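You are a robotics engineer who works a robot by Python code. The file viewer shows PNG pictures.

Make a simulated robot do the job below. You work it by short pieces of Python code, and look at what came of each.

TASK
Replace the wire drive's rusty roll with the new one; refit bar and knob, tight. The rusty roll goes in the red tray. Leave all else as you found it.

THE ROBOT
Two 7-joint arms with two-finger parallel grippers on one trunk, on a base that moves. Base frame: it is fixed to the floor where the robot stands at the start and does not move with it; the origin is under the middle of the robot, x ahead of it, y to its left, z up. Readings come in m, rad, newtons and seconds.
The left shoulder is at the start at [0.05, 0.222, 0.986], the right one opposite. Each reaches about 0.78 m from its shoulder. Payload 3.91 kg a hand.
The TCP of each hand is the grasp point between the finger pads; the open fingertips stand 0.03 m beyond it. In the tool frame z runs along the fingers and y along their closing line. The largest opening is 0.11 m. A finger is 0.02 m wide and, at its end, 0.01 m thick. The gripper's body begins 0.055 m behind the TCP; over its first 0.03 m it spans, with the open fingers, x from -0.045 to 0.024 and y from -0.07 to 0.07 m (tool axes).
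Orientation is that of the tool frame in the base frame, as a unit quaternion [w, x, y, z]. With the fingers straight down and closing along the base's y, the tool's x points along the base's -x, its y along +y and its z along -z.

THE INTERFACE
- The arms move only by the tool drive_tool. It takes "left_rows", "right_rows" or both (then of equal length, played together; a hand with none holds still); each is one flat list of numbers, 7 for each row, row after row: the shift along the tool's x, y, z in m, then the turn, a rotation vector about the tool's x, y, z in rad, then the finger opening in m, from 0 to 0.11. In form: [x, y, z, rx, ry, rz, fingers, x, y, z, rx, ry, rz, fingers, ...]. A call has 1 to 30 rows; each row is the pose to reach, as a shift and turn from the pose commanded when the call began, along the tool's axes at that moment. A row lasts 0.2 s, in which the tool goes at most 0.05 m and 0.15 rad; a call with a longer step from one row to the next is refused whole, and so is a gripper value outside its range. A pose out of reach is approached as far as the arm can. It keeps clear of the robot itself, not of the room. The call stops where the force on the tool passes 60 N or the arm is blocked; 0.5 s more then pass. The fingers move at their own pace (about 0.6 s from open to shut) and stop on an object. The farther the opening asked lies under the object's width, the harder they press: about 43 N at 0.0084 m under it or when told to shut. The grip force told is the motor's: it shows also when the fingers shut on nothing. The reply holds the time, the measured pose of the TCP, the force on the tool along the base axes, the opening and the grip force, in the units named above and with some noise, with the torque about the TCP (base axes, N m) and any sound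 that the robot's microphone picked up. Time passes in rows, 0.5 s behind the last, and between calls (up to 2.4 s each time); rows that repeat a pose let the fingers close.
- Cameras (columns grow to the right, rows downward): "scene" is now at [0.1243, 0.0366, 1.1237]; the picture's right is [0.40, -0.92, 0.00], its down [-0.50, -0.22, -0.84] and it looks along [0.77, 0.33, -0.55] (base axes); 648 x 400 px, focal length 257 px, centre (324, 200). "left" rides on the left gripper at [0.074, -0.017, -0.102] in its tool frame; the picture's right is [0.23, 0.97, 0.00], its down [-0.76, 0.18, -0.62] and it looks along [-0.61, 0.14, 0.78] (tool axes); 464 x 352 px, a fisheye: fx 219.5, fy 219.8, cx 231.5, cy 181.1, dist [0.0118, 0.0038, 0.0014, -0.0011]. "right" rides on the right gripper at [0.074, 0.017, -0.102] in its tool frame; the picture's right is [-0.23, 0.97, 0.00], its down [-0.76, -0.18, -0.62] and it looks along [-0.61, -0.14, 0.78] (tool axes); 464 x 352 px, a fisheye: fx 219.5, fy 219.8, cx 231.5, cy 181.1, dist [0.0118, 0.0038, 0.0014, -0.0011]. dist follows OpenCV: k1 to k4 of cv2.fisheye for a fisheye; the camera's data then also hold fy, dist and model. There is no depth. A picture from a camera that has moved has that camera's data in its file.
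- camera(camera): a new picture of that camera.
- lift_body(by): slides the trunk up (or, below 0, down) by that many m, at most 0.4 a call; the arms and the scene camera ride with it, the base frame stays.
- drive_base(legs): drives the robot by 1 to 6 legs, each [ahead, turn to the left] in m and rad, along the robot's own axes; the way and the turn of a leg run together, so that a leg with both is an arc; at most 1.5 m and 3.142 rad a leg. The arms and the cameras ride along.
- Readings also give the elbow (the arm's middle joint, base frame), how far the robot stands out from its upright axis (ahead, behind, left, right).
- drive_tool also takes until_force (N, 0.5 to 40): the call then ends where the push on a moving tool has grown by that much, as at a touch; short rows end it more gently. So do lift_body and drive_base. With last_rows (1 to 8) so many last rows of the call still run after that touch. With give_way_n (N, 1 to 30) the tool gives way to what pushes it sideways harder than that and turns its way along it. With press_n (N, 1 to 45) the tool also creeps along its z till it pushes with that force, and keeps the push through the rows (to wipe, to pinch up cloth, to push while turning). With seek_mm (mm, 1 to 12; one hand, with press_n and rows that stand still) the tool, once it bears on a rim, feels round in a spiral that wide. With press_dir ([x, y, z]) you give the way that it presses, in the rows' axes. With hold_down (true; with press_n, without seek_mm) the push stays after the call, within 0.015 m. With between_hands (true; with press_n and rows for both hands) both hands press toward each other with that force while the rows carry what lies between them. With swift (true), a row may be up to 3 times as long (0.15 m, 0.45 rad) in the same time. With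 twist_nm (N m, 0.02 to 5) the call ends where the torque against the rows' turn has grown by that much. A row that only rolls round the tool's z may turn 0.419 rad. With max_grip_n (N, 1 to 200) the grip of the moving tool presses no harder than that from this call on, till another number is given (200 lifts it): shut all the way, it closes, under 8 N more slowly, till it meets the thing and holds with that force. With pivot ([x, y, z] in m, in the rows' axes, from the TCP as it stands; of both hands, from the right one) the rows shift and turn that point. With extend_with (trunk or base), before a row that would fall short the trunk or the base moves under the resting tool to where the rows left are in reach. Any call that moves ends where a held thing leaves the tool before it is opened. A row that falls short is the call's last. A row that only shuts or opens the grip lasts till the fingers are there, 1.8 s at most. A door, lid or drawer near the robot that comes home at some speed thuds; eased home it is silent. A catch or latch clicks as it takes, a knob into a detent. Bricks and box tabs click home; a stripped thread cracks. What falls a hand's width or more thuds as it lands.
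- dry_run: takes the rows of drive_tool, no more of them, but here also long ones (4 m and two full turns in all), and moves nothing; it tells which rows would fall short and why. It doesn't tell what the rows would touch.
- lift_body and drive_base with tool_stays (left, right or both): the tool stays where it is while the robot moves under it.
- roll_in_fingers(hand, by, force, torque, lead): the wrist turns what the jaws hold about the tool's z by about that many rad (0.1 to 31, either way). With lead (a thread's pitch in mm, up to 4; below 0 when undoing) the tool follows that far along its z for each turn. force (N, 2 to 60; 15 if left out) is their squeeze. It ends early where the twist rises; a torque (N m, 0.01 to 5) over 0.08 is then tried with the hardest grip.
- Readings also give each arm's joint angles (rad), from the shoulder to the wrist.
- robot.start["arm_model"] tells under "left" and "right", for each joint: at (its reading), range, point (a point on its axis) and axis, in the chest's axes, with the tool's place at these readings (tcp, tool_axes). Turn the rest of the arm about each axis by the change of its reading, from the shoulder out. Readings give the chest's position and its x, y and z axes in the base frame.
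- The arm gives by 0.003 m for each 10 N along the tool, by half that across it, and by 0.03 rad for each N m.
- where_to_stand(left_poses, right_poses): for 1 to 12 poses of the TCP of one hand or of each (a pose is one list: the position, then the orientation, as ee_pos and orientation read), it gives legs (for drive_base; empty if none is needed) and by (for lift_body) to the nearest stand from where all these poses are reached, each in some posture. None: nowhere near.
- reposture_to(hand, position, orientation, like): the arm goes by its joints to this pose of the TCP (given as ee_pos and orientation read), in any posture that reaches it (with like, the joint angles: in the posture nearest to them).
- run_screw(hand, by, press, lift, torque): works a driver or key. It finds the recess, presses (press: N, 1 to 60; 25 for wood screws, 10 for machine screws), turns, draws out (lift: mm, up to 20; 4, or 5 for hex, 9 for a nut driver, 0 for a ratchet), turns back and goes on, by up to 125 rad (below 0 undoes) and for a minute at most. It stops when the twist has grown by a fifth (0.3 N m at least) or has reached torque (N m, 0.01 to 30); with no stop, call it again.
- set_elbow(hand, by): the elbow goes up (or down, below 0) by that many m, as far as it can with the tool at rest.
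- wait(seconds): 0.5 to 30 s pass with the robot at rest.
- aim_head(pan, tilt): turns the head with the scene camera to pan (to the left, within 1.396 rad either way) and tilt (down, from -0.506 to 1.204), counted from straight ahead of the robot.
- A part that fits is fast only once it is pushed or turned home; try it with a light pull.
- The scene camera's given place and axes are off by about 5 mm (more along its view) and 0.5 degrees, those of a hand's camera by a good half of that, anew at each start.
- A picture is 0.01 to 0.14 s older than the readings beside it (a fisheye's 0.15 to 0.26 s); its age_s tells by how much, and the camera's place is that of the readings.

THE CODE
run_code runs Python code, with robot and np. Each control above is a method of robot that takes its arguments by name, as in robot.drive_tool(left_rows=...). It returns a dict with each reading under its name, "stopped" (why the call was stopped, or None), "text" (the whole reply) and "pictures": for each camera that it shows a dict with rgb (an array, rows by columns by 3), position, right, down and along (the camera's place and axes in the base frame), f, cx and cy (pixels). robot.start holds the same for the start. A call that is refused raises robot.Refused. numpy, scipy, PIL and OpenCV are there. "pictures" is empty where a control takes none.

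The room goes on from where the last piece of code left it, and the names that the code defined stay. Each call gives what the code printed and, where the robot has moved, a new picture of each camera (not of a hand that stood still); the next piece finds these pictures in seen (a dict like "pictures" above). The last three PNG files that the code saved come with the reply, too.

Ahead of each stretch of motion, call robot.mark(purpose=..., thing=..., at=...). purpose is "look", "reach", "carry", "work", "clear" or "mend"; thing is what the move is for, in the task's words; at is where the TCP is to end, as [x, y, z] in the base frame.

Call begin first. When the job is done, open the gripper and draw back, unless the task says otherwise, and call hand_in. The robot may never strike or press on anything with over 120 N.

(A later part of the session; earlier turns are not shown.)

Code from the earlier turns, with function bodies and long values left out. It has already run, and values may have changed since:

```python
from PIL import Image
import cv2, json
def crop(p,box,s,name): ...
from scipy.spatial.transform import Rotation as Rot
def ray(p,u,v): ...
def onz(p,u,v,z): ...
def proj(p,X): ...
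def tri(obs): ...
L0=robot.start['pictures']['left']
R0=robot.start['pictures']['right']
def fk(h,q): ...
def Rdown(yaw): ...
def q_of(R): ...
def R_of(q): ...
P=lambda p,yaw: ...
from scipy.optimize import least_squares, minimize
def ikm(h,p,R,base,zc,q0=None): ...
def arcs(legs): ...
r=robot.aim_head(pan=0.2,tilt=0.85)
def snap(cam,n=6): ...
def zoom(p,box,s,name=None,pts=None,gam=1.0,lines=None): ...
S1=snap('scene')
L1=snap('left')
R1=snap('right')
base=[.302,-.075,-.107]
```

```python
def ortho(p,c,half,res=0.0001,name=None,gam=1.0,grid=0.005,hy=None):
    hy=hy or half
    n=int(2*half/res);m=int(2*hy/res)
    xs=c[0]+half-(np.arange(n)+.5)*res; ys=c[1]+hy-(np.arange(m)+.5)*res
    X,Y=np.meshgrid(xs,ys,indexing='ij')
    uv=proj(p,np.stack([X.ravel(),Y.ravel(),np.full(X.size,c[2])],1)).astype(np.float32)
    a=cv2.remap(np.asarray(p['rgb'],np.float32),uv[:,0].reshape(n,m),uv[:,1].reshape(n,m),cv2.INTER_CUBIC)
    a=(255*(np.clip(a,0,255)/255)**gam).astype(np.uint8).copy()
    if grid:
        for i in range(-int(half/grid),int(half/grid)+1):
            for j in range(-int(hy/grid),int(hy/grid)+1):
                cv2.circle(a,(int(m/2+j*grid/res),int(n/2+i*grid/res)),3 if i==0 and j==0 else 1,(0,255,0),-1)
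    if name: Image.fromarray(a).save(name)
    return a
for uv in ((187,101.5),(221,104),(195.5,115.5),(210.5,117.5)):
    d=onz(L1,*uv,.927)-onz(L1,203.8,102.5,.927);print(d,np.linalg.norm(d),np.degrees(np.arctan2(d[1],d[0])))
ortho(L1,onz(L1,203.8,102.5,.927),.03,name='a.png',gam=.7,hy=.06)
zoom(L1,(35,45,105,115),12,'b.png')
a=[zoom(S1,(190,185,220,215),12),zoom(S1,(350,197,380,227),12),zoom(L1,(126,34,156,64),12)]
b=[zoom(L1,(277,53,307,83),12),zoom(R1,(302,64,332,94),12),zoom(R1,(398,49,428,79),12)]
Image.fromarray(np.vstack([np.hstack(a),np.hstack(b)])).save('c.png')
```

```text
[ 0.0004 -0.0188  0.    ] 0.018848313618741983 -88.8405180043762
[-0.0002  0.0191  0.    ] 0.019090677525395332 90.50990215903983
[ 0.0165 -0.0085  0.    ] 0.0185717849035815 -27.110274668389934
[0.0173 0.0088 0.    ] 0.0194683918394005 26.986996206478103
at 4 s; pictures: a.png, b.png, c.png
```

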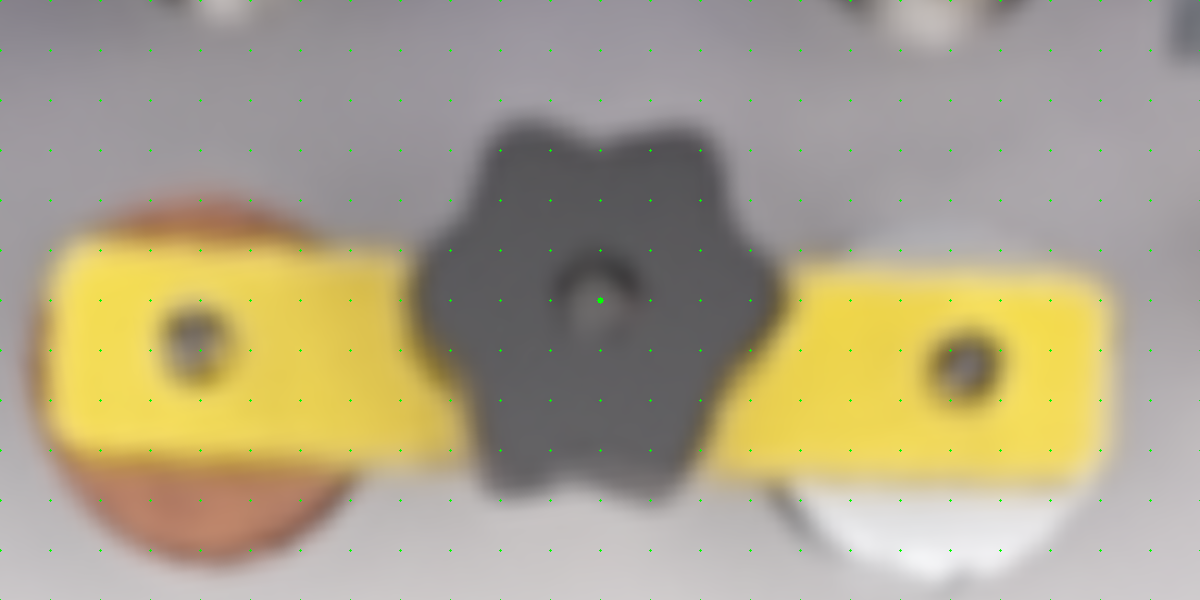

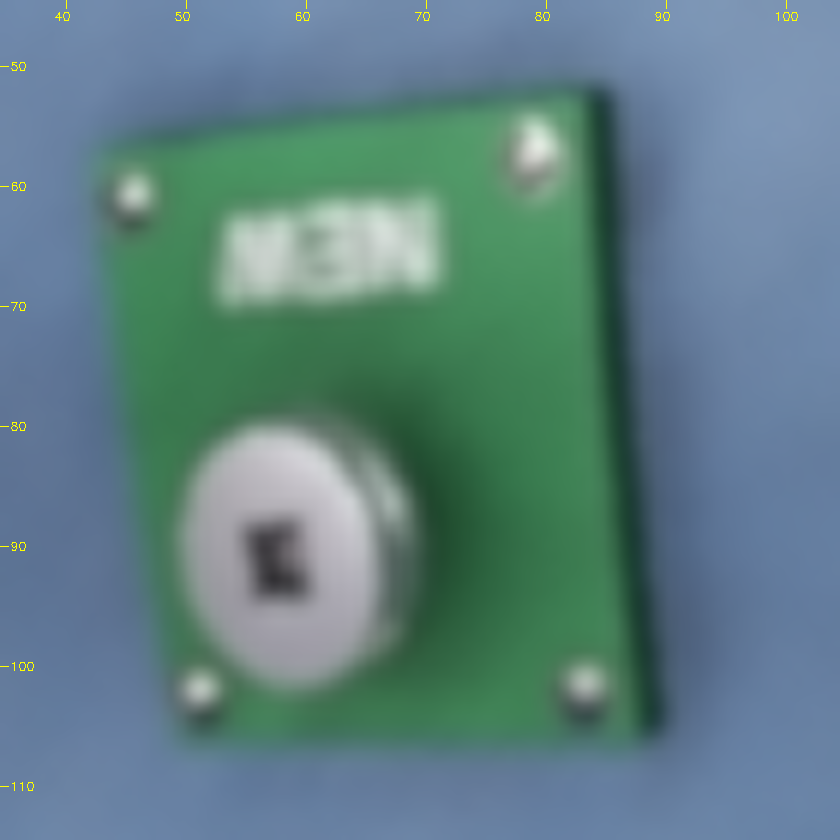

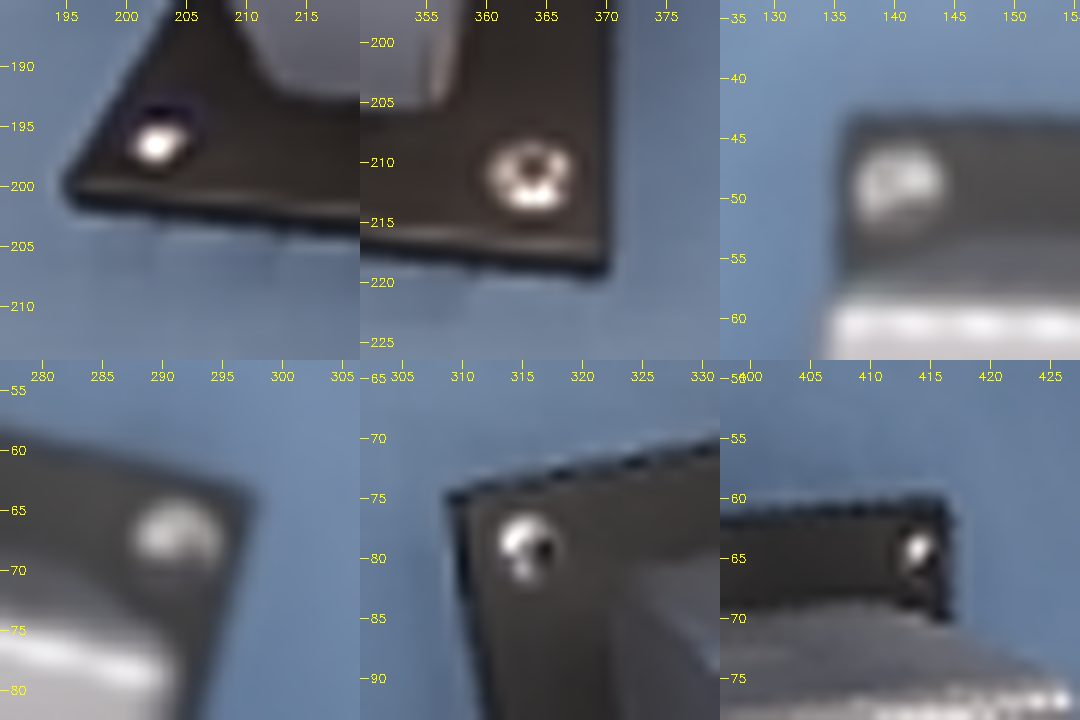

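```python
from scipy.spatial.transform import Slerp
from scipy.interpolate import PchipInterpolator
ST={'r':r}
def meas(h,r=None):
    r=r or ST['r'];return np.array(r[h+'_ee_pos'],float),R_of(r[h+'_orientation'])
def yaw_of(R): return np.arctan2(-R[0,1],R[1,1])
CMD={h:[*meas(h),0.11] for h in ('left','right')}
def sync(h): CMD[h][0],CMD[h][1]=meas(h)
def show(h,r=None):
    r=r or ST['r'];p,R=meas(h,r)
    print(h,'t',r['time'],'p',p,'yaw %.2f'%np.degrees(yaw_of(R)),'z',R[:2,2],'F',r[h+'_wrist_force'],'T',r[h+'_wrist_torque'],'op',r[h+'_opening'],'g',r[h+'_grip_force'],'| stop:',r['stopped'])
def extra(r):
    return [l for l in r['text'].split('\n') if not l.startswith(('time','left_','right_','trunk travel','robot x','stands out','chest','head pan'))]
def path(h,wps,n=None,v=0.04,w=0.13):
    # wps: list of (pos,R,opening); smooth curve, eased ends
    W=[tuple(CMD[h])]+[(np.array(a,float),b,c) for a,b,c in wps]
    d=[max(np.linalg.norm(W[i+1][0]-W[i][0])/v,Rot.from_matrix(W[i][1].T@W[i+1][1]).magnitude()/w,1e-3) for i in range(len(W)-1)]
    s=np.r_[0,np.cumsum(d)]
    if n is None: n=int(np.ceil(s[-1]*1.1))+2
    ramp=np.minimum(1,np.minimum(np.arange(n)+.7,n-np.arange(n)-.3)/2.2);u=np.cumsum(ramp)/ramp.sum()*s[-1];u[-1]=s[-1]
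    f=PchipInterpolator(s,np.array([np.r_[a,c] for a,b,c in W]));sl=Slerp(s,Rot.from_matrix([b for a,b,c in W]))
    return [(f(t)[:3],sl(t).as_matrix(),float(np.clip(f(t)[3],0,.11))) for t in u]
def rows_of(h,poses):
    p0,R0_,_=CMD[h];o=[]
    for p,R,g in poses: o+=list(R0_.T@(np.array(p)-p0))+list(Rot.from_matrix(R0_.T@R).as_rotvec())+[g]
    return [float(x) for x in o]
def play(dry=False,left=None,right=None,**kw):
    a={};hs={k:v for k,v in (('left',left),('right',right)) if v}
    for h,ps in hs.items(): a[h+'_rows']=rows_of(h,ps)
    if dry: print(robot.dry_run(**a)['text']);return
    r=robot.drive_tool(**a,**kw);ST['r']=r
    for h,ps in hs.items():
        CMD[h]=[np.array(ps[-1][0],float),ps[-1][1],ps[-1][2]]
        if r['stopped']: sync(h)
        show(h)
    e=extra(r)
    if e: print(e)
    return r
def both(lw,rw,**k):
    n=max(len(path('left',lw,**k)),len(path('right',rw,**k)))
    return dict(left=path('left',lw,n,**k),right=path('right',rw,n,**k))
D=np.radians
pl=both([([.63,.25,1.03],Rdown(0),.06)],[([.6953,.0095,.985],Rdown(D(-30)),.06)])
play(dry=True,**pl)
robot.mark(purpose="reach",thing="knob",at=[.6953,.0095,.985])
play(**pl)
S2=snap('scene');L2=snap('left');R2=snap('right')
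print(ST['r']['text'])
```

```text
left hand would fall short: row 11 (row 11: joint 1, 6 at its end (1 is at the shoulder); short by 0.005 m and 0.0 rad; another posture of the arm reaches the last pose; with extend_with the robot looks for a place from which the rows are in reach)
left t 7.0 p [0.6319 0.2465 1.0302] yaw -0.11 z [0. 0.] F [-0.3, 0.2, -0.1] T [-0.02, 0.0, 0.0] op 0.0587 g 0.2 | stop: None
right t 7.0 p [0.6956 0.009  0.9866] yaw -30.02 z [-0.001  -0.0039] F [-0.7, 0.4, 1.1] T [0.0, -0.03, 0.02] op 0.0591 g 0.0 | stop: None
['left hand out of reach, approached as far as the arm can: row 11 (row 11: joint 1, 6 at its end (1 is at the shoulder); short by 0.004 m and 0.0 rad)', "left joints allow a turn about the tool's z of: [0.524, -5.236]", "right joints allow a turn about the tool's z of: [2.793, -1.571]"]
time: 7.0
left_ee_pos: [0.6319, 0.2465, 1.0302]
left_orientation: [0.0, 0.001, 1.0, 0.0]
left_wrist_force: [-0.3, 0.2, -0.1]
left_wrist_torque: [-0.02, 0.0, 0.0]
left_opening: 0.0587
left_grip_force: 0.2
left_joint angles: [2.951, 1.264, -2.288, 1.95, -0.995, 2.016, -2.361]
left_elbow: [0.4376, 0.413, 1.0859]
left hand out of reach, approached as far as the arm can: row 11 (row 11: joint 1, 6 at its end (1 is at the shoulder); short by 0.004 m and 0.0 rad)
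right_ee_pos: [0.6956, 0.009, 0.9866]
right_orientation: [0.0, 0.259, 0.966, -0.002]
right_wrist_force: [-0.7, 0.4, 1.1]
right_wrist_torque: [0.0, -0.03, 0.02]
right_opening: 0.0591
right_grip_force: 0.0
right_joint angles: [2.22, -0.195, -1.754, 1.129, -0.866, 1.592, -1.452]
right_elbow: [0.5675, -0.2493, 1.1564]
left joints allow a turn about the tool's z of: [0.524, -5.236]
right joints allow a turn about the tool's z of: [2.793, -1.571]
trunk travel left (down, up): [-0.228, 0.255]
robot x, y, heading: [0.3048, -0.0744, -0.108]
stands out: [0.429, 0.293, 0.57, 0.293]
chest position: [0.3032, -0.0736, 0.9853]
chest axes: [[0.9943, -0.1069, 0.0], [0.1069, 0.9943, -0.0001], [0.0, 0.0001, 1.0]]
head pan, tilt: [0.201, 0.852]
at 7 s; pictures: scene, right, left
```

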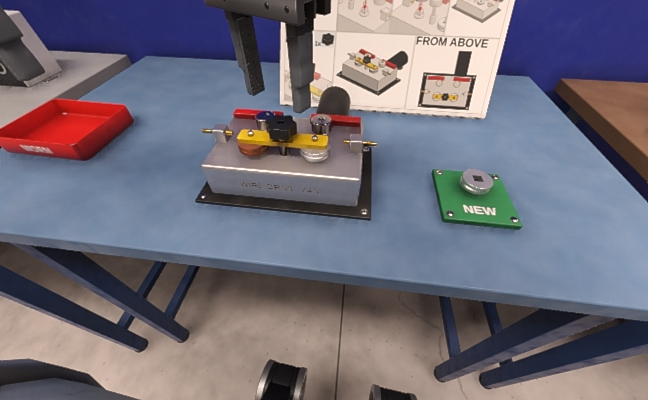

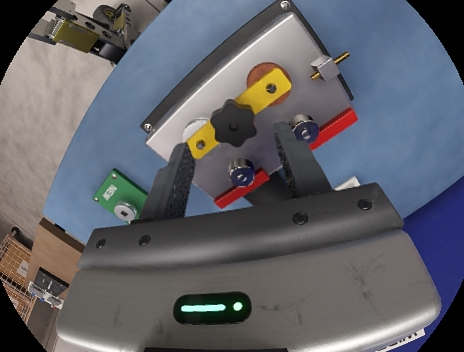

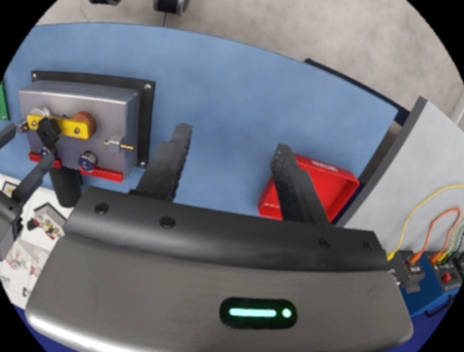

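```python
sync('left')
print(S1['position'],S2['position'],S1['along'],S2['along'])
zoom(R2,(170,55,310,185),8,'a.png',gam=.7)
a=[zoom(R2,(88,163,152,227),8),zoom(R2,(132,112,164,144),16)]
b=[zoom(R2,(270,0,302,32),16),zoom(L2,(24,96,88,160),8,gam=.7)]
Image.fromarray(np.vstack([np.hstack(a),np.hstack(b)])).save('b.png')
zoom(L2,(20,60,165,180),8,'c.png',gam=.7);
```

```text
[ 0.4233 -0.0709  1.1004] [ 0.4233 -0.0709  1.1006] [ 0.6562  0.062  -0.752 ] [ 0.6562  0.0619 -0.7521]
at 7 s; pictures: a.png, b.png, c.png
```

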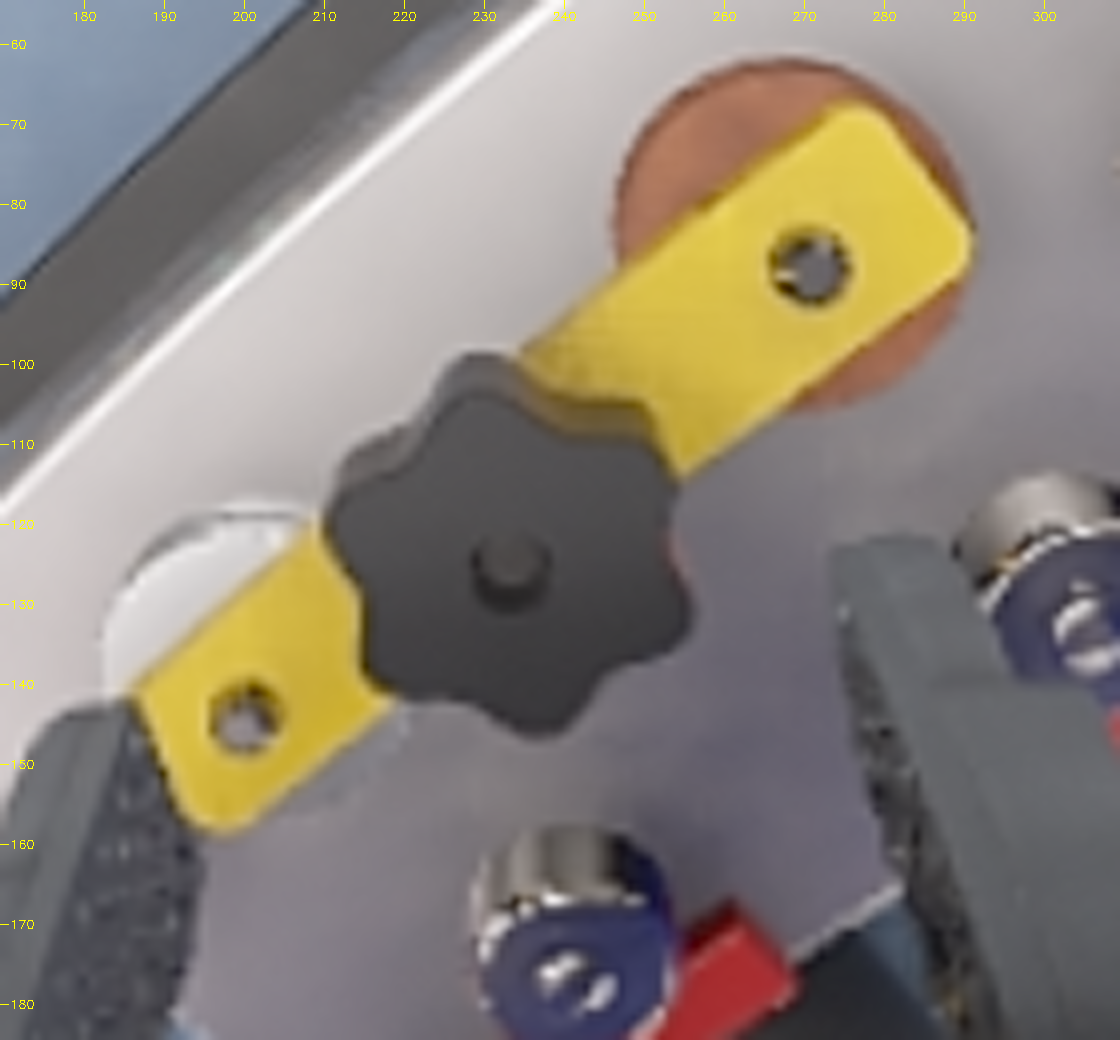

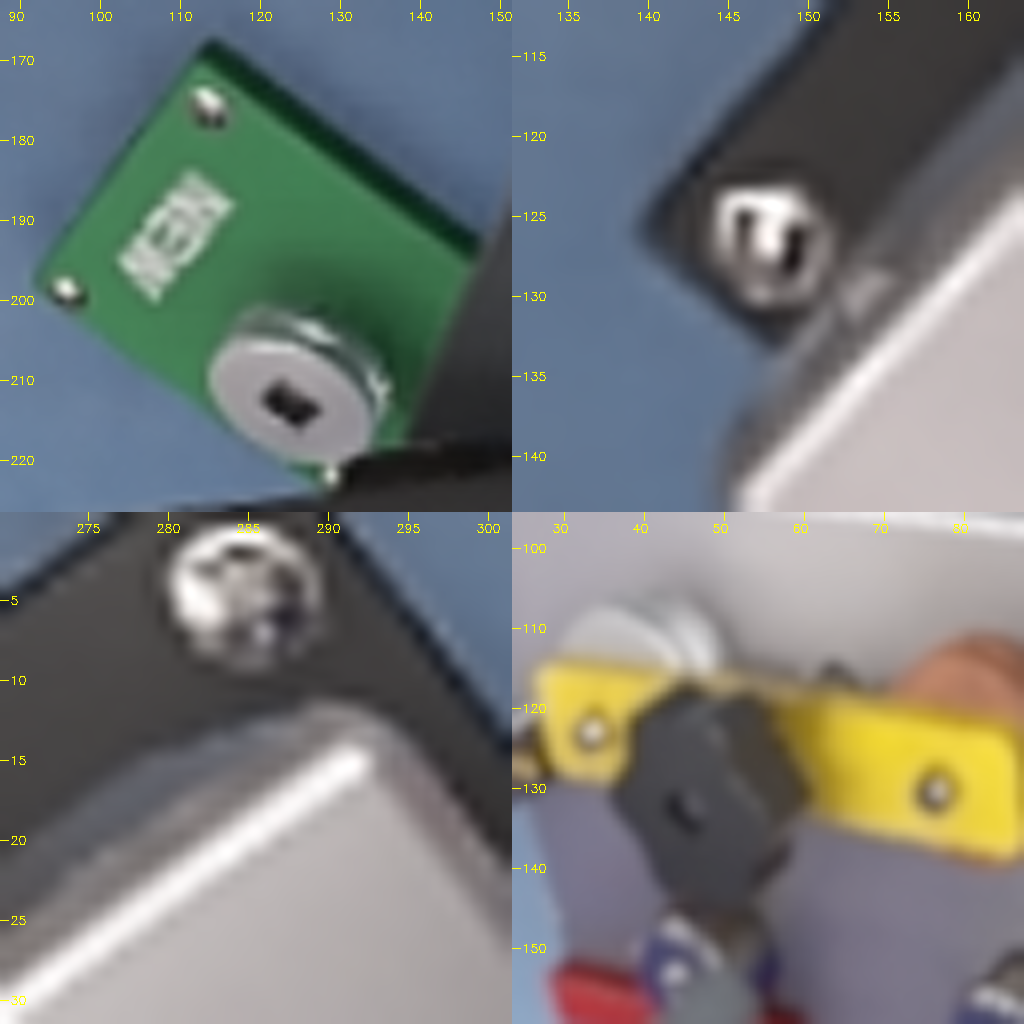

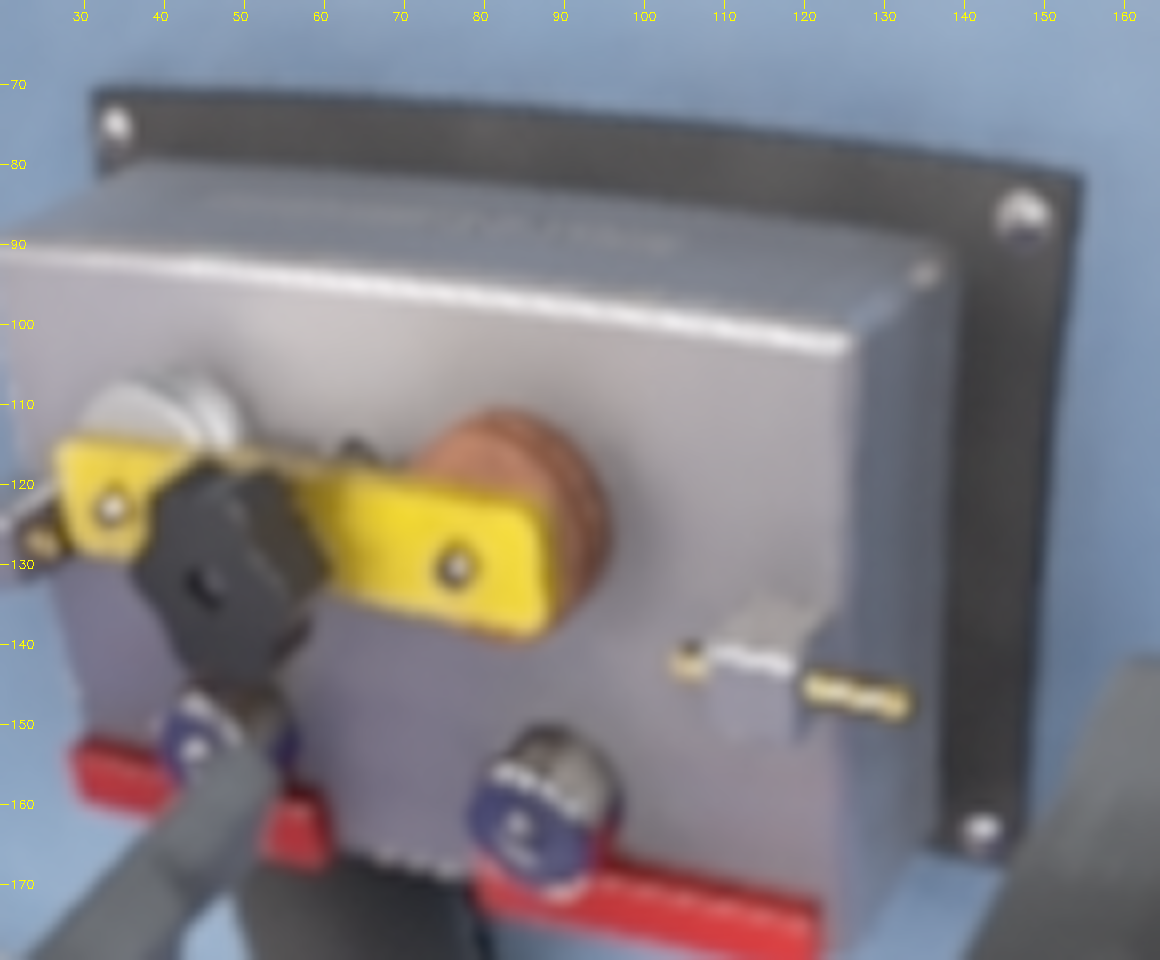

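```python
def tile(items,name,cols=4,gam=.7,half=16,s=9):
    ims=[]
    for it in items:
        p,u,v=it[:3];H,Wd=p['rgb'].shape[:2]
        x0=int(np.clip(round(u)-half,0,Wd-2*half));y0=int(np.clip(round(v)-half,0,H-2*half))
        ims.append(zoom(p,(x0,y0,x0+2*half,y0+2*half),s,gam=gam,pts=it[3] if len(it)>3 else None))
    while len(ims)%cols: ims.append(np.zeros_like(ims[0]))
    Image.fromarray(np.vstack([np.hstack(ims[i:i+cols]) for i in range(0,len(ims),cols)])).save(name)
tile([(R1,156,162),(R1,314,128),(R2,186,153),(R2,280,133)],'a.png',2,half=22,s=12)
tile([(L1,150,128),(L1,310,163),(L2,187,134),(L2,280,154)],'b.png',2,half=22,s=12)
zoom(S2,(215,10,335,125),9,'c.png',gam=.7);
```

```text
at 7 s; pictures: a.png, b.png, c.png
```

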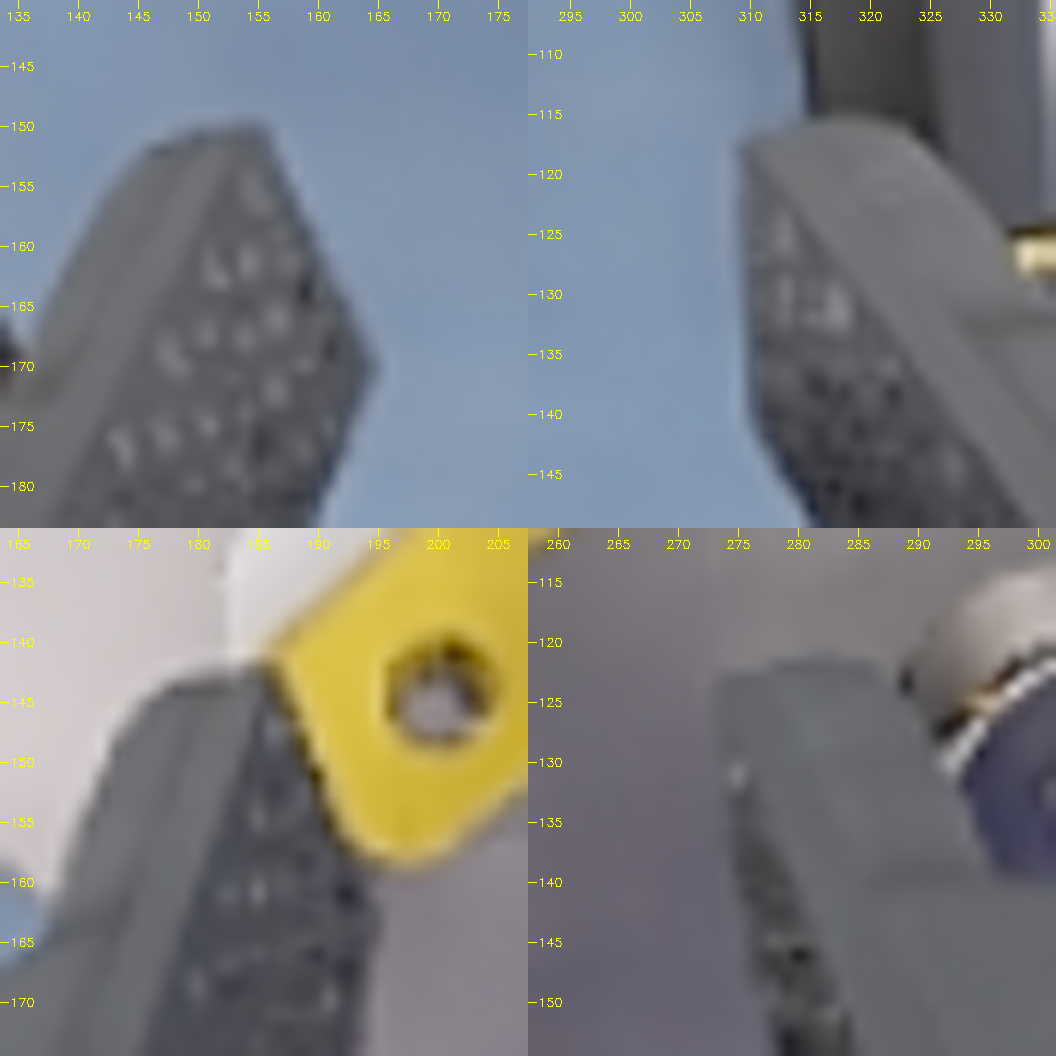

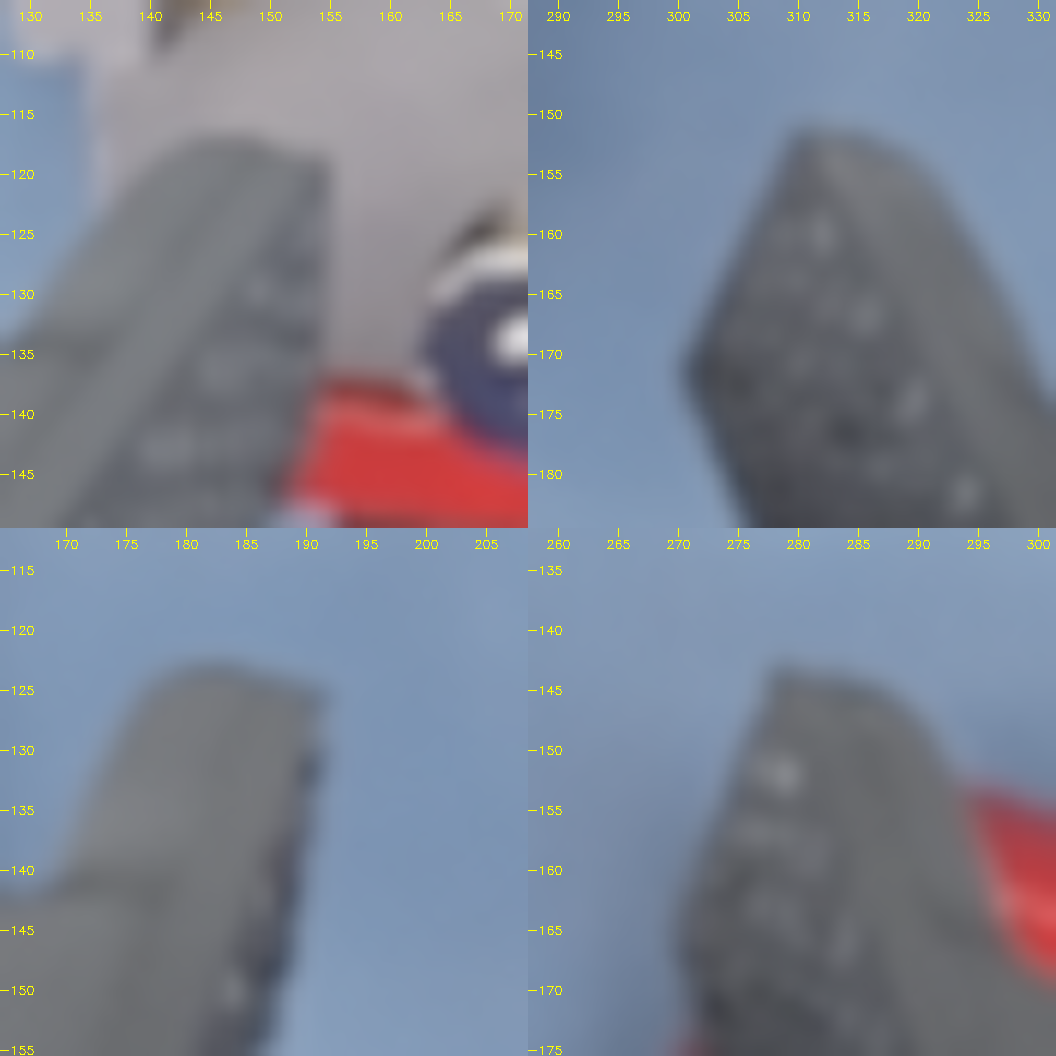

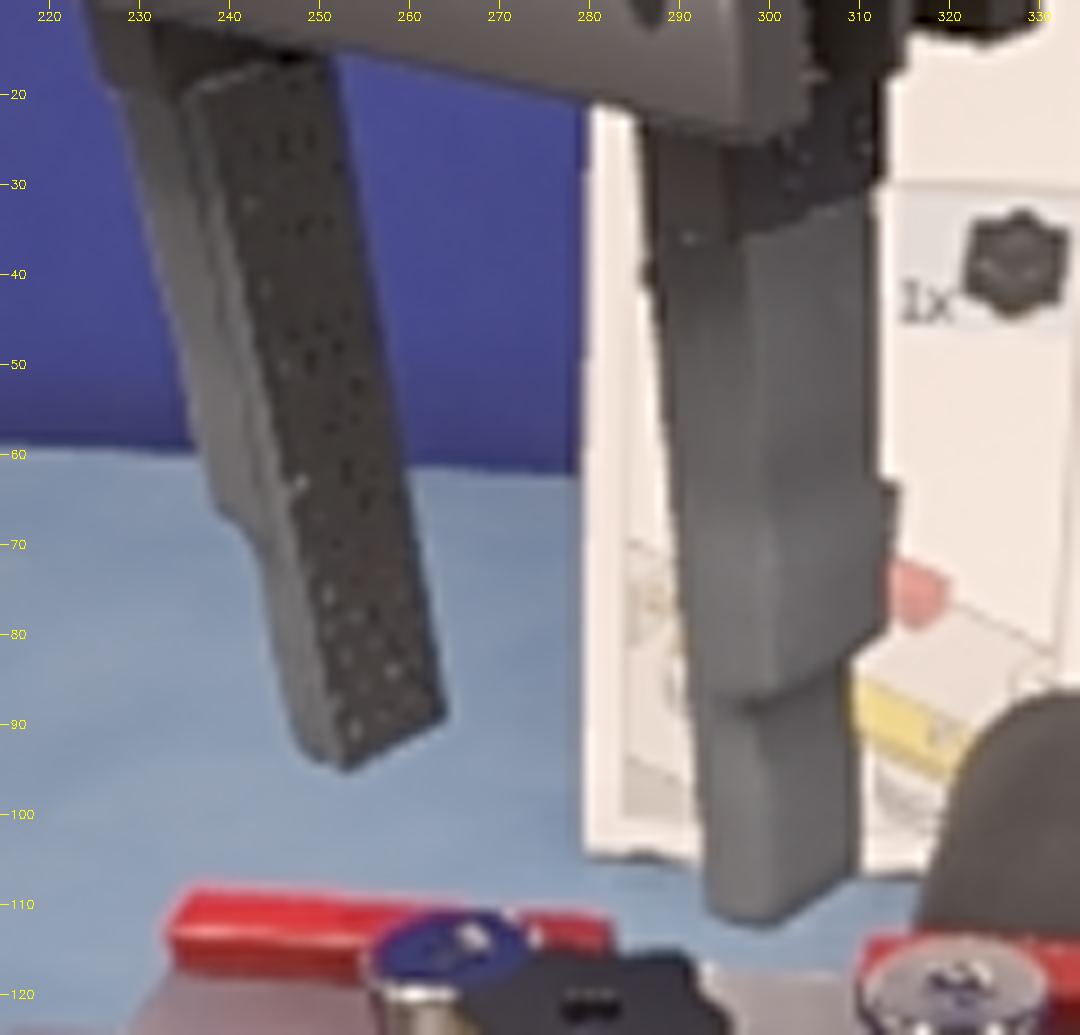

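```python
def mount(h):
    s=-1 if h=='left' else 1;az=D(13.21)*s;t=D(38.66)
    rad=np.array([np.cos(az),np.sin(az),0]);rt=np.array([-np.sin(az),np.cos(az),0])
    al=-rad*np.sin(t)+np.array([0,0,np.cos(t)]);dn=np.cross(al,rt)
    return rad*.076+[0,0,-.102],np.stack([rt,dn,al],1)
def camR(p): return Rot.from_matrix(np.stack([p['right'],p['down'],p['along']],1)).as_matrix()
def tcp_of(p,h):
    t,M=mount(h);R=camR(p)@M.T;return np.array(p['position'])-R@t,R
for p,h,rr in ((L0,'left',robot.start),(R0,'right',robot.start),(L2,'left',ST['r']),(R2,'right',ST['r'])):
    a,B=tcp_of(p,h);c,E=meas(h,rr);print(a-c,Rot.from_matrix(B@E.T).as_rotvec())
def corr(p,e):
    R=camR(p);R2_=R@Rot.from_rotvec(e[3:6]).as_matrix();q=dict(p)
    q['position']=np.array(p['position'])+R@e[:3];q['right'],q['down'],q['along']=R2_.T;return q
VIEWS={'S1':(S1,'scene'),'S2':(S2,'scene'),'L1':(L1,'left'),'L2':(L2,'left'),'R1':(R1,'right'),'R2':(R2,'right')}
OBS={'pinL':{'S1':(249.8,132.5),'L1':(240.5,102.3),'R1':(413.5,104.2),'R2':(270.7,87.8),'L2':(76.4,130.4)},
'pinR':{'S1':(314.4,137.5),'L1':(171.5,94.3),'R1':(375.5,111),'R2':(200.2,144.3),'L2':(33.6,123)},
'knob':{'S1':(280.2,121.3),'L1':(203.8,102.3),'R1':(402,111.5),'R2':(233.4,126),'L2':(45.6,132.8)},
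'new':{'S1':(477.6,177.8),'L1':(57.7,91.2),'R1':(241.4,135.6),'R2':(123.8,213)},
'gFL':{'S1':(449.7,213),'L1':(78.7,57.5),'R1':(255,98.9),'R2':(113.6,175.8)},
'gFR':{'S1':(513.9,219),'L1':(45.4,61.3),'R1':(210.5,111.9),'R2':(96,199)},
'gBL':{'S1':(439.4,171.8),'L1':(83.2,102.2),'R1':(265.6,138.6)},
'gBR':{'S1':(494.8,176.5),'L1':(51.2,102.7),'R1':(225.2,149.3)},
'bFL':{'S1':(202.5,195.5),'L1':(291.3,67.6),'R1':(414.2,64.7),'R2':(284.8,4.8),'L2':(147.3,86.4)},
'bFR':{'S1':(363.6,211.1),'L1':(140.4,49.1),'R1':(315.5,79.1),'R2':(147.8,126.8),'L2':(34,75.5)}}
# finger corners: (view, hand, hand's view, sx, sy, opening, u, v)
FO=[('R1','right','R1',1,-1,.11,155.6,149.8),('R1','right','R1',-1,-1,.11,165,170.3),('R1','right','R1',1,1,.11,309,117.6),('R1','right','R1',-1,1,.11,310,141),
('R2','right','R2',-1,-1,.0591,195.3,163),('R2','right','R2',1,1,.0591,273,123),
('L1','left','L1',1,-1,.11,155.2,118.4),('L1','left','L1',1,1,.11,309.6,151),('L1','left','L1',-1,1,.11,300,171.5),
('L2','left','L2',1,-1,.0587,192.2,124.6),('L2','left','L2',1,1,.0587,277.8,142.6),('L2','left','L2',-1,1,.0587,269.3,164.5),
('S2','right','R2',1,1,.0591,253.3,95.5),('S2','right','R2',-1,1,.0591,264.4,89.4)]
def BA(verbose=True):
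    names=list(OBS);X0=[tri([(VIEWS[k][0],*uv) for k,uv in OBS[n].items()])[0] for n in names]
    ci={'scene':0,'left':1,'right':2}
    def res(x,det=False):
        E=x[:18].reshape(3,6);fw,fz,fo=x[18:21];X=x[21:].reshape(-1,3)
        V={k:corr(p,E[ci[c]]) for k,(p,c) in VIEWS.items()};o=[];lab=[]
        for n,Xn in zip(names,X):
            for k,uv in OBS[n].items(): o.append((proj(V[k],Xn)[0]-uv)/.25);lab.append((n,k))
        for k,h,hk,sx,sy,op,u,v in FO:
            a,B=tcp_of(VIEWS[hk][0],h);o.append((proj(V[k],a+B@[sx*fw,sy*(op/2+fo),fz])[0]-[u,v])/.4);lab.append(('f',k,sx,sy))
        if det: return lab,o
        sg=np.array([[.004,.004,.006,.008,.008,.008],[.0025]*3+[.005]*3,[.0025]*3+[.005]*3])
        return np.r_[np.ravel(o),(E/sg).ravel(),(fw-.01)/.001,(fz-.03)/.0005,fo/.0005]
    s=least_squares(res,np.r_[np.zeros(18),.01,.03,0,np.ravel(X0)],x_scale=.001,loss='soft_l1',f_scale=2)
    C=np.sqrt(np.diag(np.linalg.inv(s.jac.T@s.jac)))
    global CE,LM
    CE={c:s.x[6*i:6*i+6] for c,i in ci.items()};LM=dict(zip(names,s.x[21:].reshape(-1,3)))
    if verbose:
        print('rms',np.sqrt(np.mean(s.fun**2)),'fingers',s.x[18:21]);[print(c,CE[c]*1000) for c in CE]
        for n,sd in zip(names,C[21:].reshape(-1,3)): print(n,LM[n],(sd*1000).round(2))
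        print([(l,o.round(1)) for l,o in zip(*res(s.x,True)) if np.abs(o).max()>2])
BA()
cv=lambda p,c:corr(p,CE[c])
```

```text
[ 0.0006 -0.0001  0.001 ] [ 0.0025 -0.0001 -0.0001]
[0.0003 0.0009 0.0013] [0.0009 0.0014 0.0008]
[0.0015 0.0003 0.0009] [-0.0011  0.0017 -0.0019]
[ 0.0019 -0.0008 -0.0006] [0.0002 0.0033 0.0008]
rms 0.5859586068500651 fingers [0.0094 0.0301 0.0006]
scene [-3.3205  0.022   2.9172  4.8986  7.4165  1.9072]
left [-0.2992  1.271  -0.0958 -2.1316 -4.5012  1.2519]
right [-0.4568  2.9105 -0.9711  1.7407 -0.0106  2.8747]
pinL [0.6984 0.0513 0.909 ] [0.3  0.21 0.67]
pinR [ 0.6957 -0.0321  0.9085] [0.31 0.24 0.67]
knob [0.6972 0.0095 0.9276] [0.29 0.21 0.66]
new [ 0.7049 -0.2602  0.8501] [0.49 0.45 0.83]
gFL [ 0.6532 -0.2172  0.8306] [0.49 0.4  0.8 ]
gFR [ 0.6506 -0.299   0.8304] [0.52 0.52 0.9 ]
gBL [ 0.735  -0.2203  0.8309] [0.65 0.46 1.  ]
gBR [ 0.732  -0.3019  0.831 ] [0.68 0.62 1.09]
bFL [0.6561 0.1254 0.828 ] [0.39 0.32 0.76]
bFR [ 0.6484 -0.1031  0.8278] [0.43 0.34 0.73]
[]
at 7 s; pictures: none, as the robot has not moved
```

```python
LOG=[]
def act(h):
    p=robot.camera(camera=h)['pictures'][h];a,B=tcp_of(p,h)
    if not any(l[0]==h and l[1]==ST['r']['time'] for l in LOG): LOG.append((h,ST['r']['time'],a,B,*meas(h),np.array(ST['r'][h+'_joint angles'])))
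    return a,B
def sync(h): CMD[h][0],CMD[h][1]=act(h)
def show(h,r=None):
    r=r or ST['r'];p,R=act(h);pm,Rm=meas(h,r)
    print(h,'t',r['time'],'p',p,'(read-p',((pm-p)*1000).round(1),') yaw %.2f'%np.degrees(yaw_of(R)),'z',R[:2,2],'F',r[h+'_wrist_force'],'T',r[h+'_wrist_torque'],'op',r[h+'_opening'],'g',r[h+'_grip_force'],'| stop:',r['stopped'])
sync('right');sync('left');show('right');show('left')
K=np.r_[LM['knob'][:2],.9425]
robot.mark(purpose="reach",thing="knob",at=list(K))
play(right=path('right',[(K,Rdown(D(-30)),.047)],n=4))
S3=snap('scene');R3=snap('right');L3=snap('left')
zoom(R3,(170,85,310,215),8,'a.png',gam=.7,pts=proj(cv(R3,'right'),list(LM.values())))
zoom(S3,(220,80,350,180),9,'b.png',gam=.7);
```

```text
right t 7.0 p [0.6975 0.0082 0.986 ] (read-p [-1.9  0.8  0.6] ) yaw -29.97 z [-0.0043 -0.0036] F [-0.7, 0.4, 1.1] T [0.0, -0.03, 0.02] op 0.0591 g 0.0 | stop: None
left t 7.0 p [0.6334 0.2468 1.0311] (read-p [-1.5 -0.3 -0.9] ) yaw -0.22 z [-0.0017 -0.0011] F [-0.3, 0.2, -0.1] T [-0.02, 0.0, 0.0] op 0.0587 g 0.2 | stop: None
right t 8.3 p [0.6945 0.0103 0.9413] (read-p [-1.   1.3 -1.4] ) yaw -30.00 z [0.0046 0.0069] F [0.3, 0.8, -0.7] T [-0.04, -0.04, 0.01] op 0.0461 g 0.1 | stop: None
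["right joints allow a turn about the tool's z of: [2.967, -1.745]"]
at 8 s; pictures: scene, right, a.png, b.png
```

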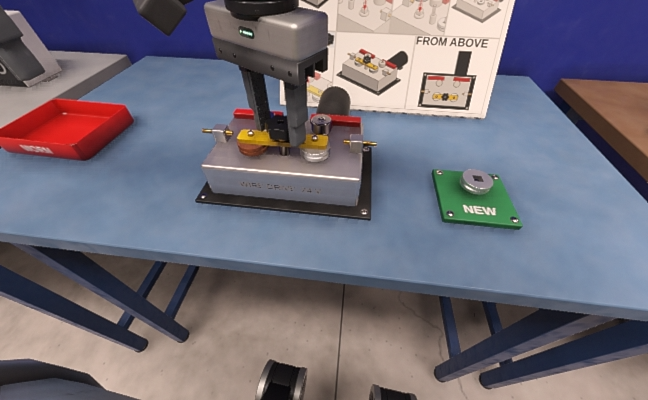

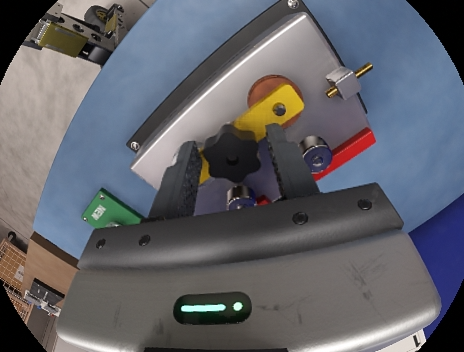

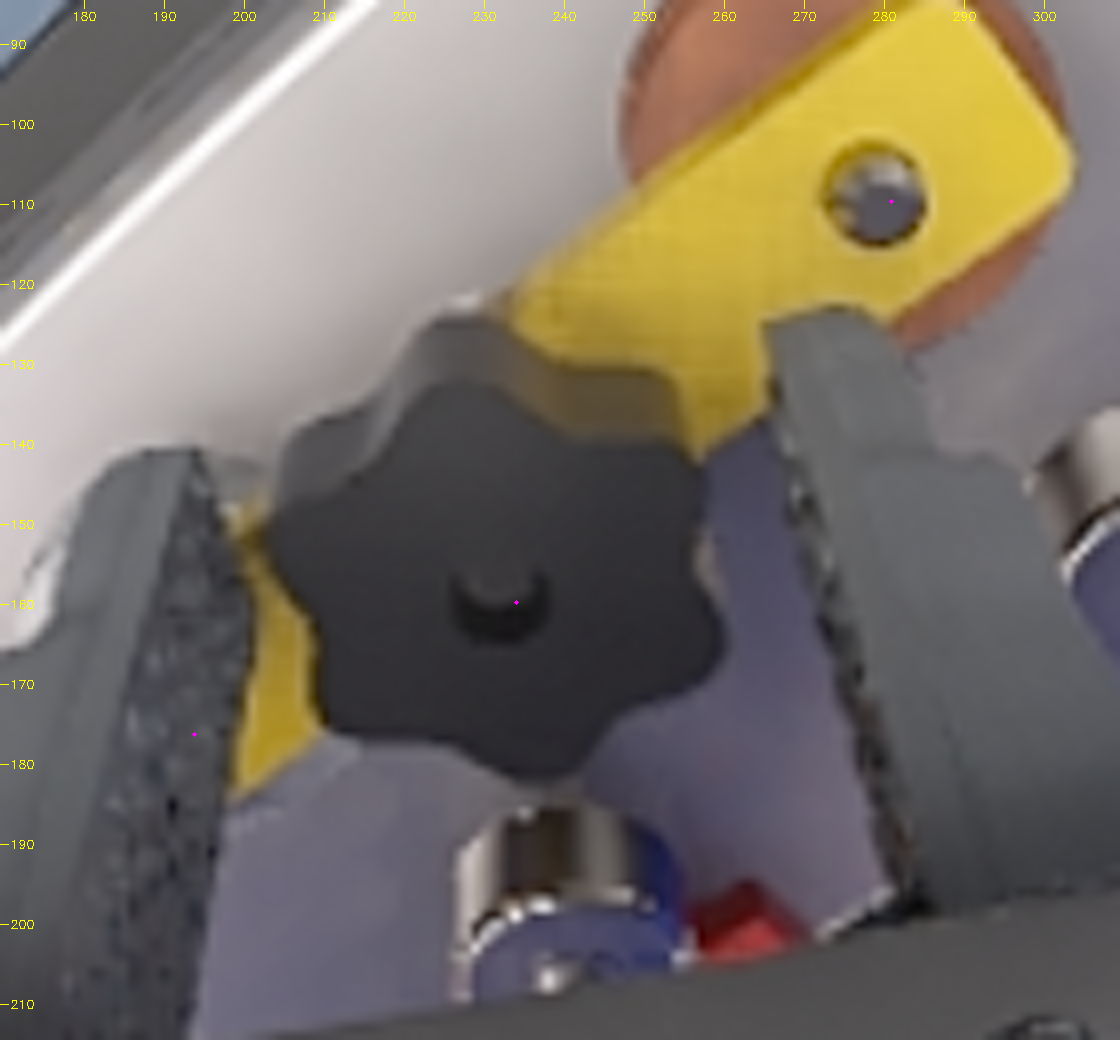

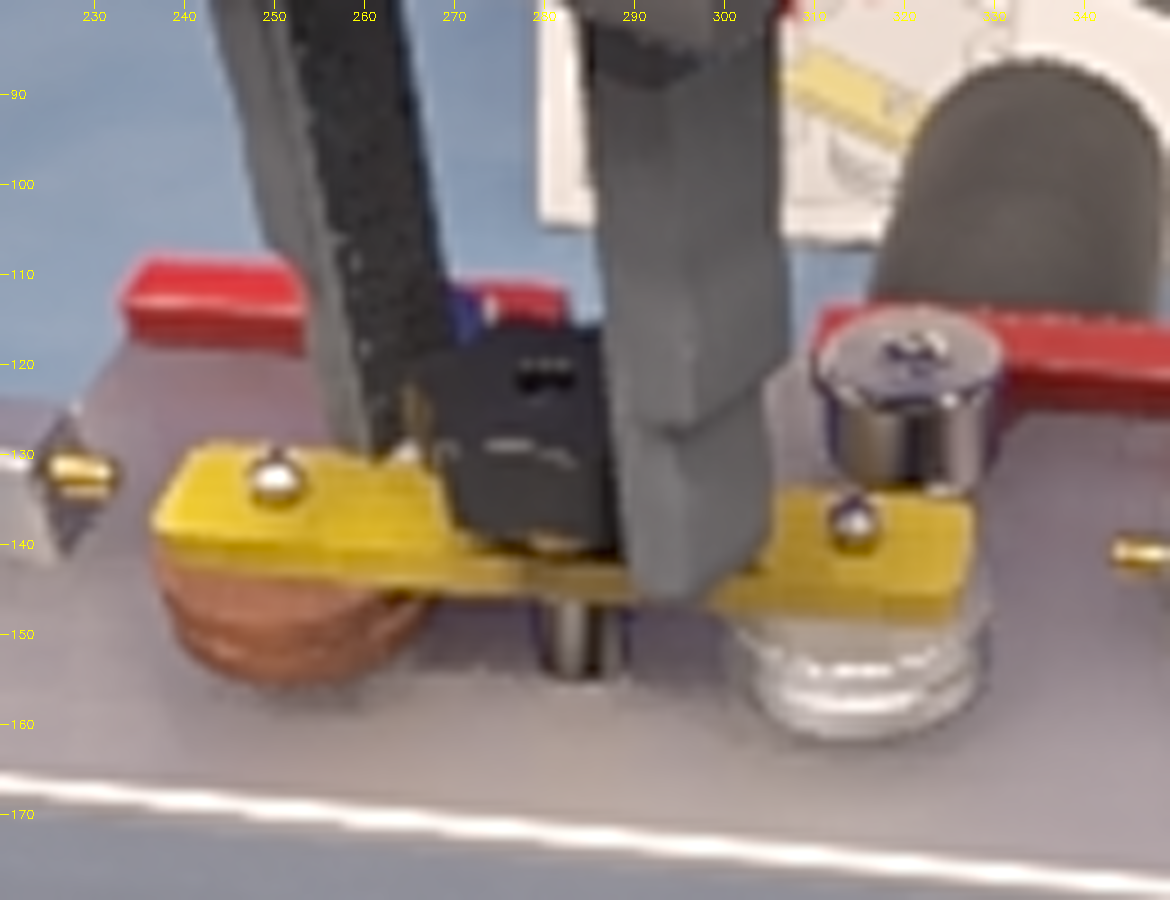

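```python
print(tcp_of(seen['right'],'right')[0],seen['right']['age_s'])
for i in range(4):
    c=robot.camera(camera='right');print(c['taken'],c['text'][:80],tcp_of(c['pictures']['right'],'right')[0],c['pictures']['right']['age_s'])
ST['r']=robot.wait(seconds=.5);show('right');show('left')
R3b=snap('right');S3=snap('scene')
print(S3['position'],S3['along'])
zoom(R3b,(170,85,310,215),8,'a.png',gam=.7,pts=proj(cv(R3b,'right'),list(LM.values())))
for l in LOG:
    a,B,_=fk(l[0],l[6]);Rb=Rot.from_euler('z',-.1072).as_matrix();print(l[0],l[1],l[2],l[4],Rb@a+[.3028,-.0738,.9855],l[6])
```

```text
[0.6945 0.0103 0.9413] 0.243
 taken [0.6945 0.0103 0.9413] 0.243
 taken [0.6945 0.0103 0.9413] 0.243
 taken [0.6945 0.0103 0.9413] 0.243
 taken [0.6945 0.0103 0.9413] 0.243
right t 8.8 p [0.6945 0.0102 0.9416] (read-p [-0.9  1.3 -1.4] ) yaw -30.03 z [0.0046 0.0071] F [0.2, 0.0, 0.0] T [0.01, 0.01, 0.0] op 0.0461 g 0.0 | stop: None
left t 8.8 p [0.6333 0.2465 1.0313] (read-p [-1.3 -0.2 -1. ] ) yaw -0.24 z [-0.0003 -0.0013] F [0.6, 0.0, 0.0] T [-0.04, 0.02, -0.06] op 0.0587 g 0.0 | stop: None
[ 0.4233 -0.0709  1.1006] [ 0.6562  0.062  -0.7521]
right 7.0 [0.6975 0.0082 0.986 ] [0.6956 0.009  0.9866] [0.6953 0.0091 0.9851] [ 2.22  -0.195 -1.754  1.129 -0.866  1.592 -1.452]
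left 7.0 [0.6334 0.2468 1.0311] [0.6319 0.2465 1.0302] [0.6312 0.2477 1.0289] [ 2.951  1.264 -2.288  1.95  -0.995  2.016 -2.361]
right 8.3 [0.6945 0.0103 0.9413] [0.6935 0.0116 0.9399] [0.693  0.0115 0.9397] [ 2.161 -0.18  -1.791  1.244 -0.92   1.477 -1.396]
right 8.8 [0.6945 0.0102 0.9416] [0.6936 0.0115 0.9402] [0.6935 0.0111 0.9403] [ 2.161 -0.178 -1.791  1.243 -0.918  1.477 -1.396]
left 8.8 [0.6333 0.2465 1.0313] [0.632  0.2463 1.0303] [0.6315 0.2474 1.0289] [ 2.951  1.264 -2.288  1.95  -0.995  2.014 -2.361]
at 9 s; pictures: scene, a.png
```

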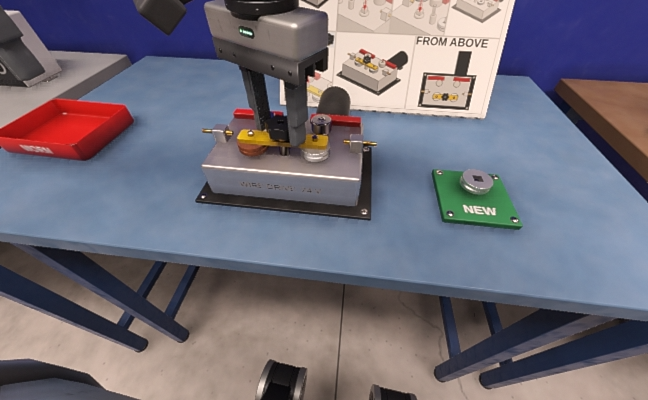

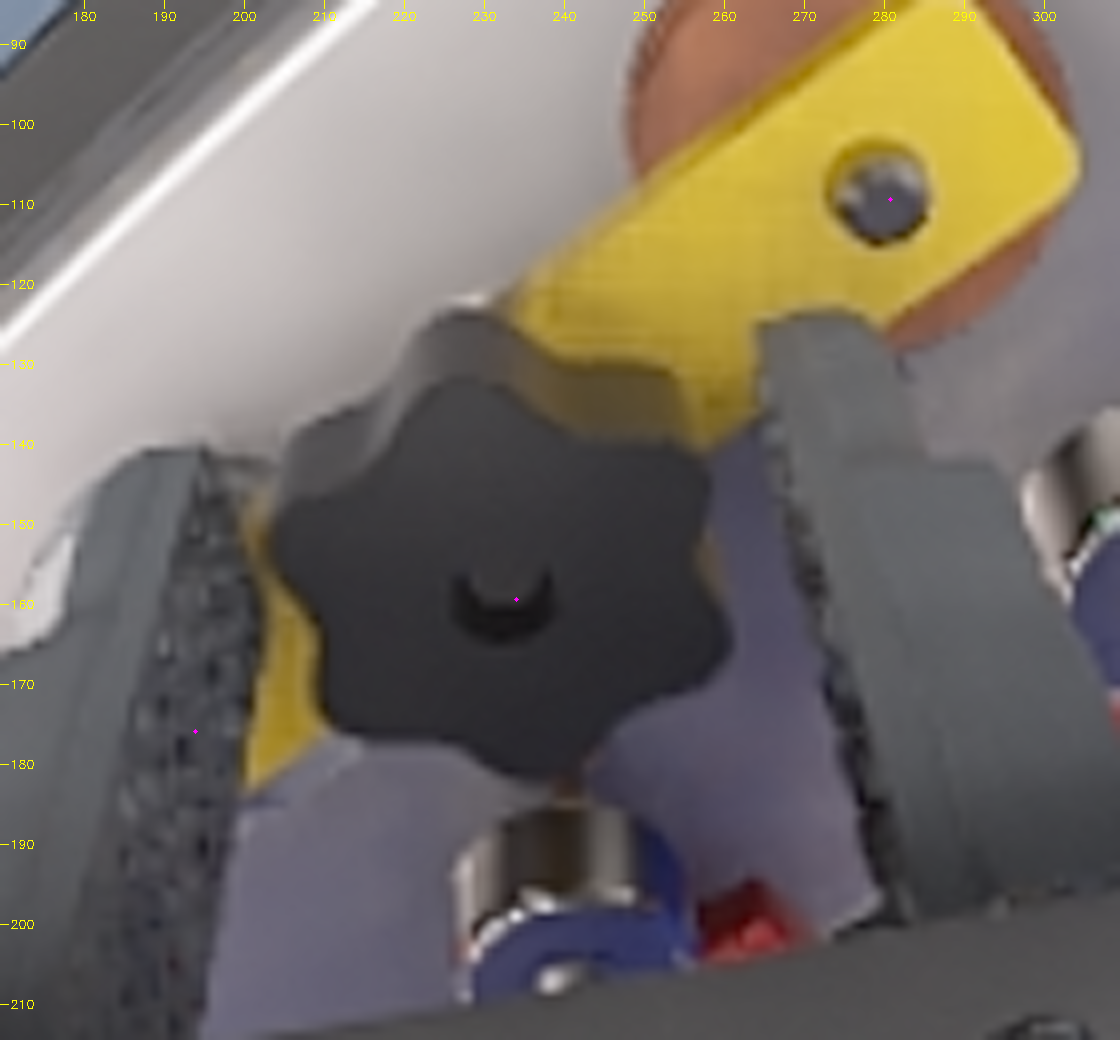

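```python
L3=snap('left')
tile([(R3b,135,146),(R3b,293,4),(L3,76,130),(L3,40,128),(L3,147,86),(L3,34,75)],'a.png',3,half=14,s=13)
```

```text
at 9 s; pictures: a.png
```

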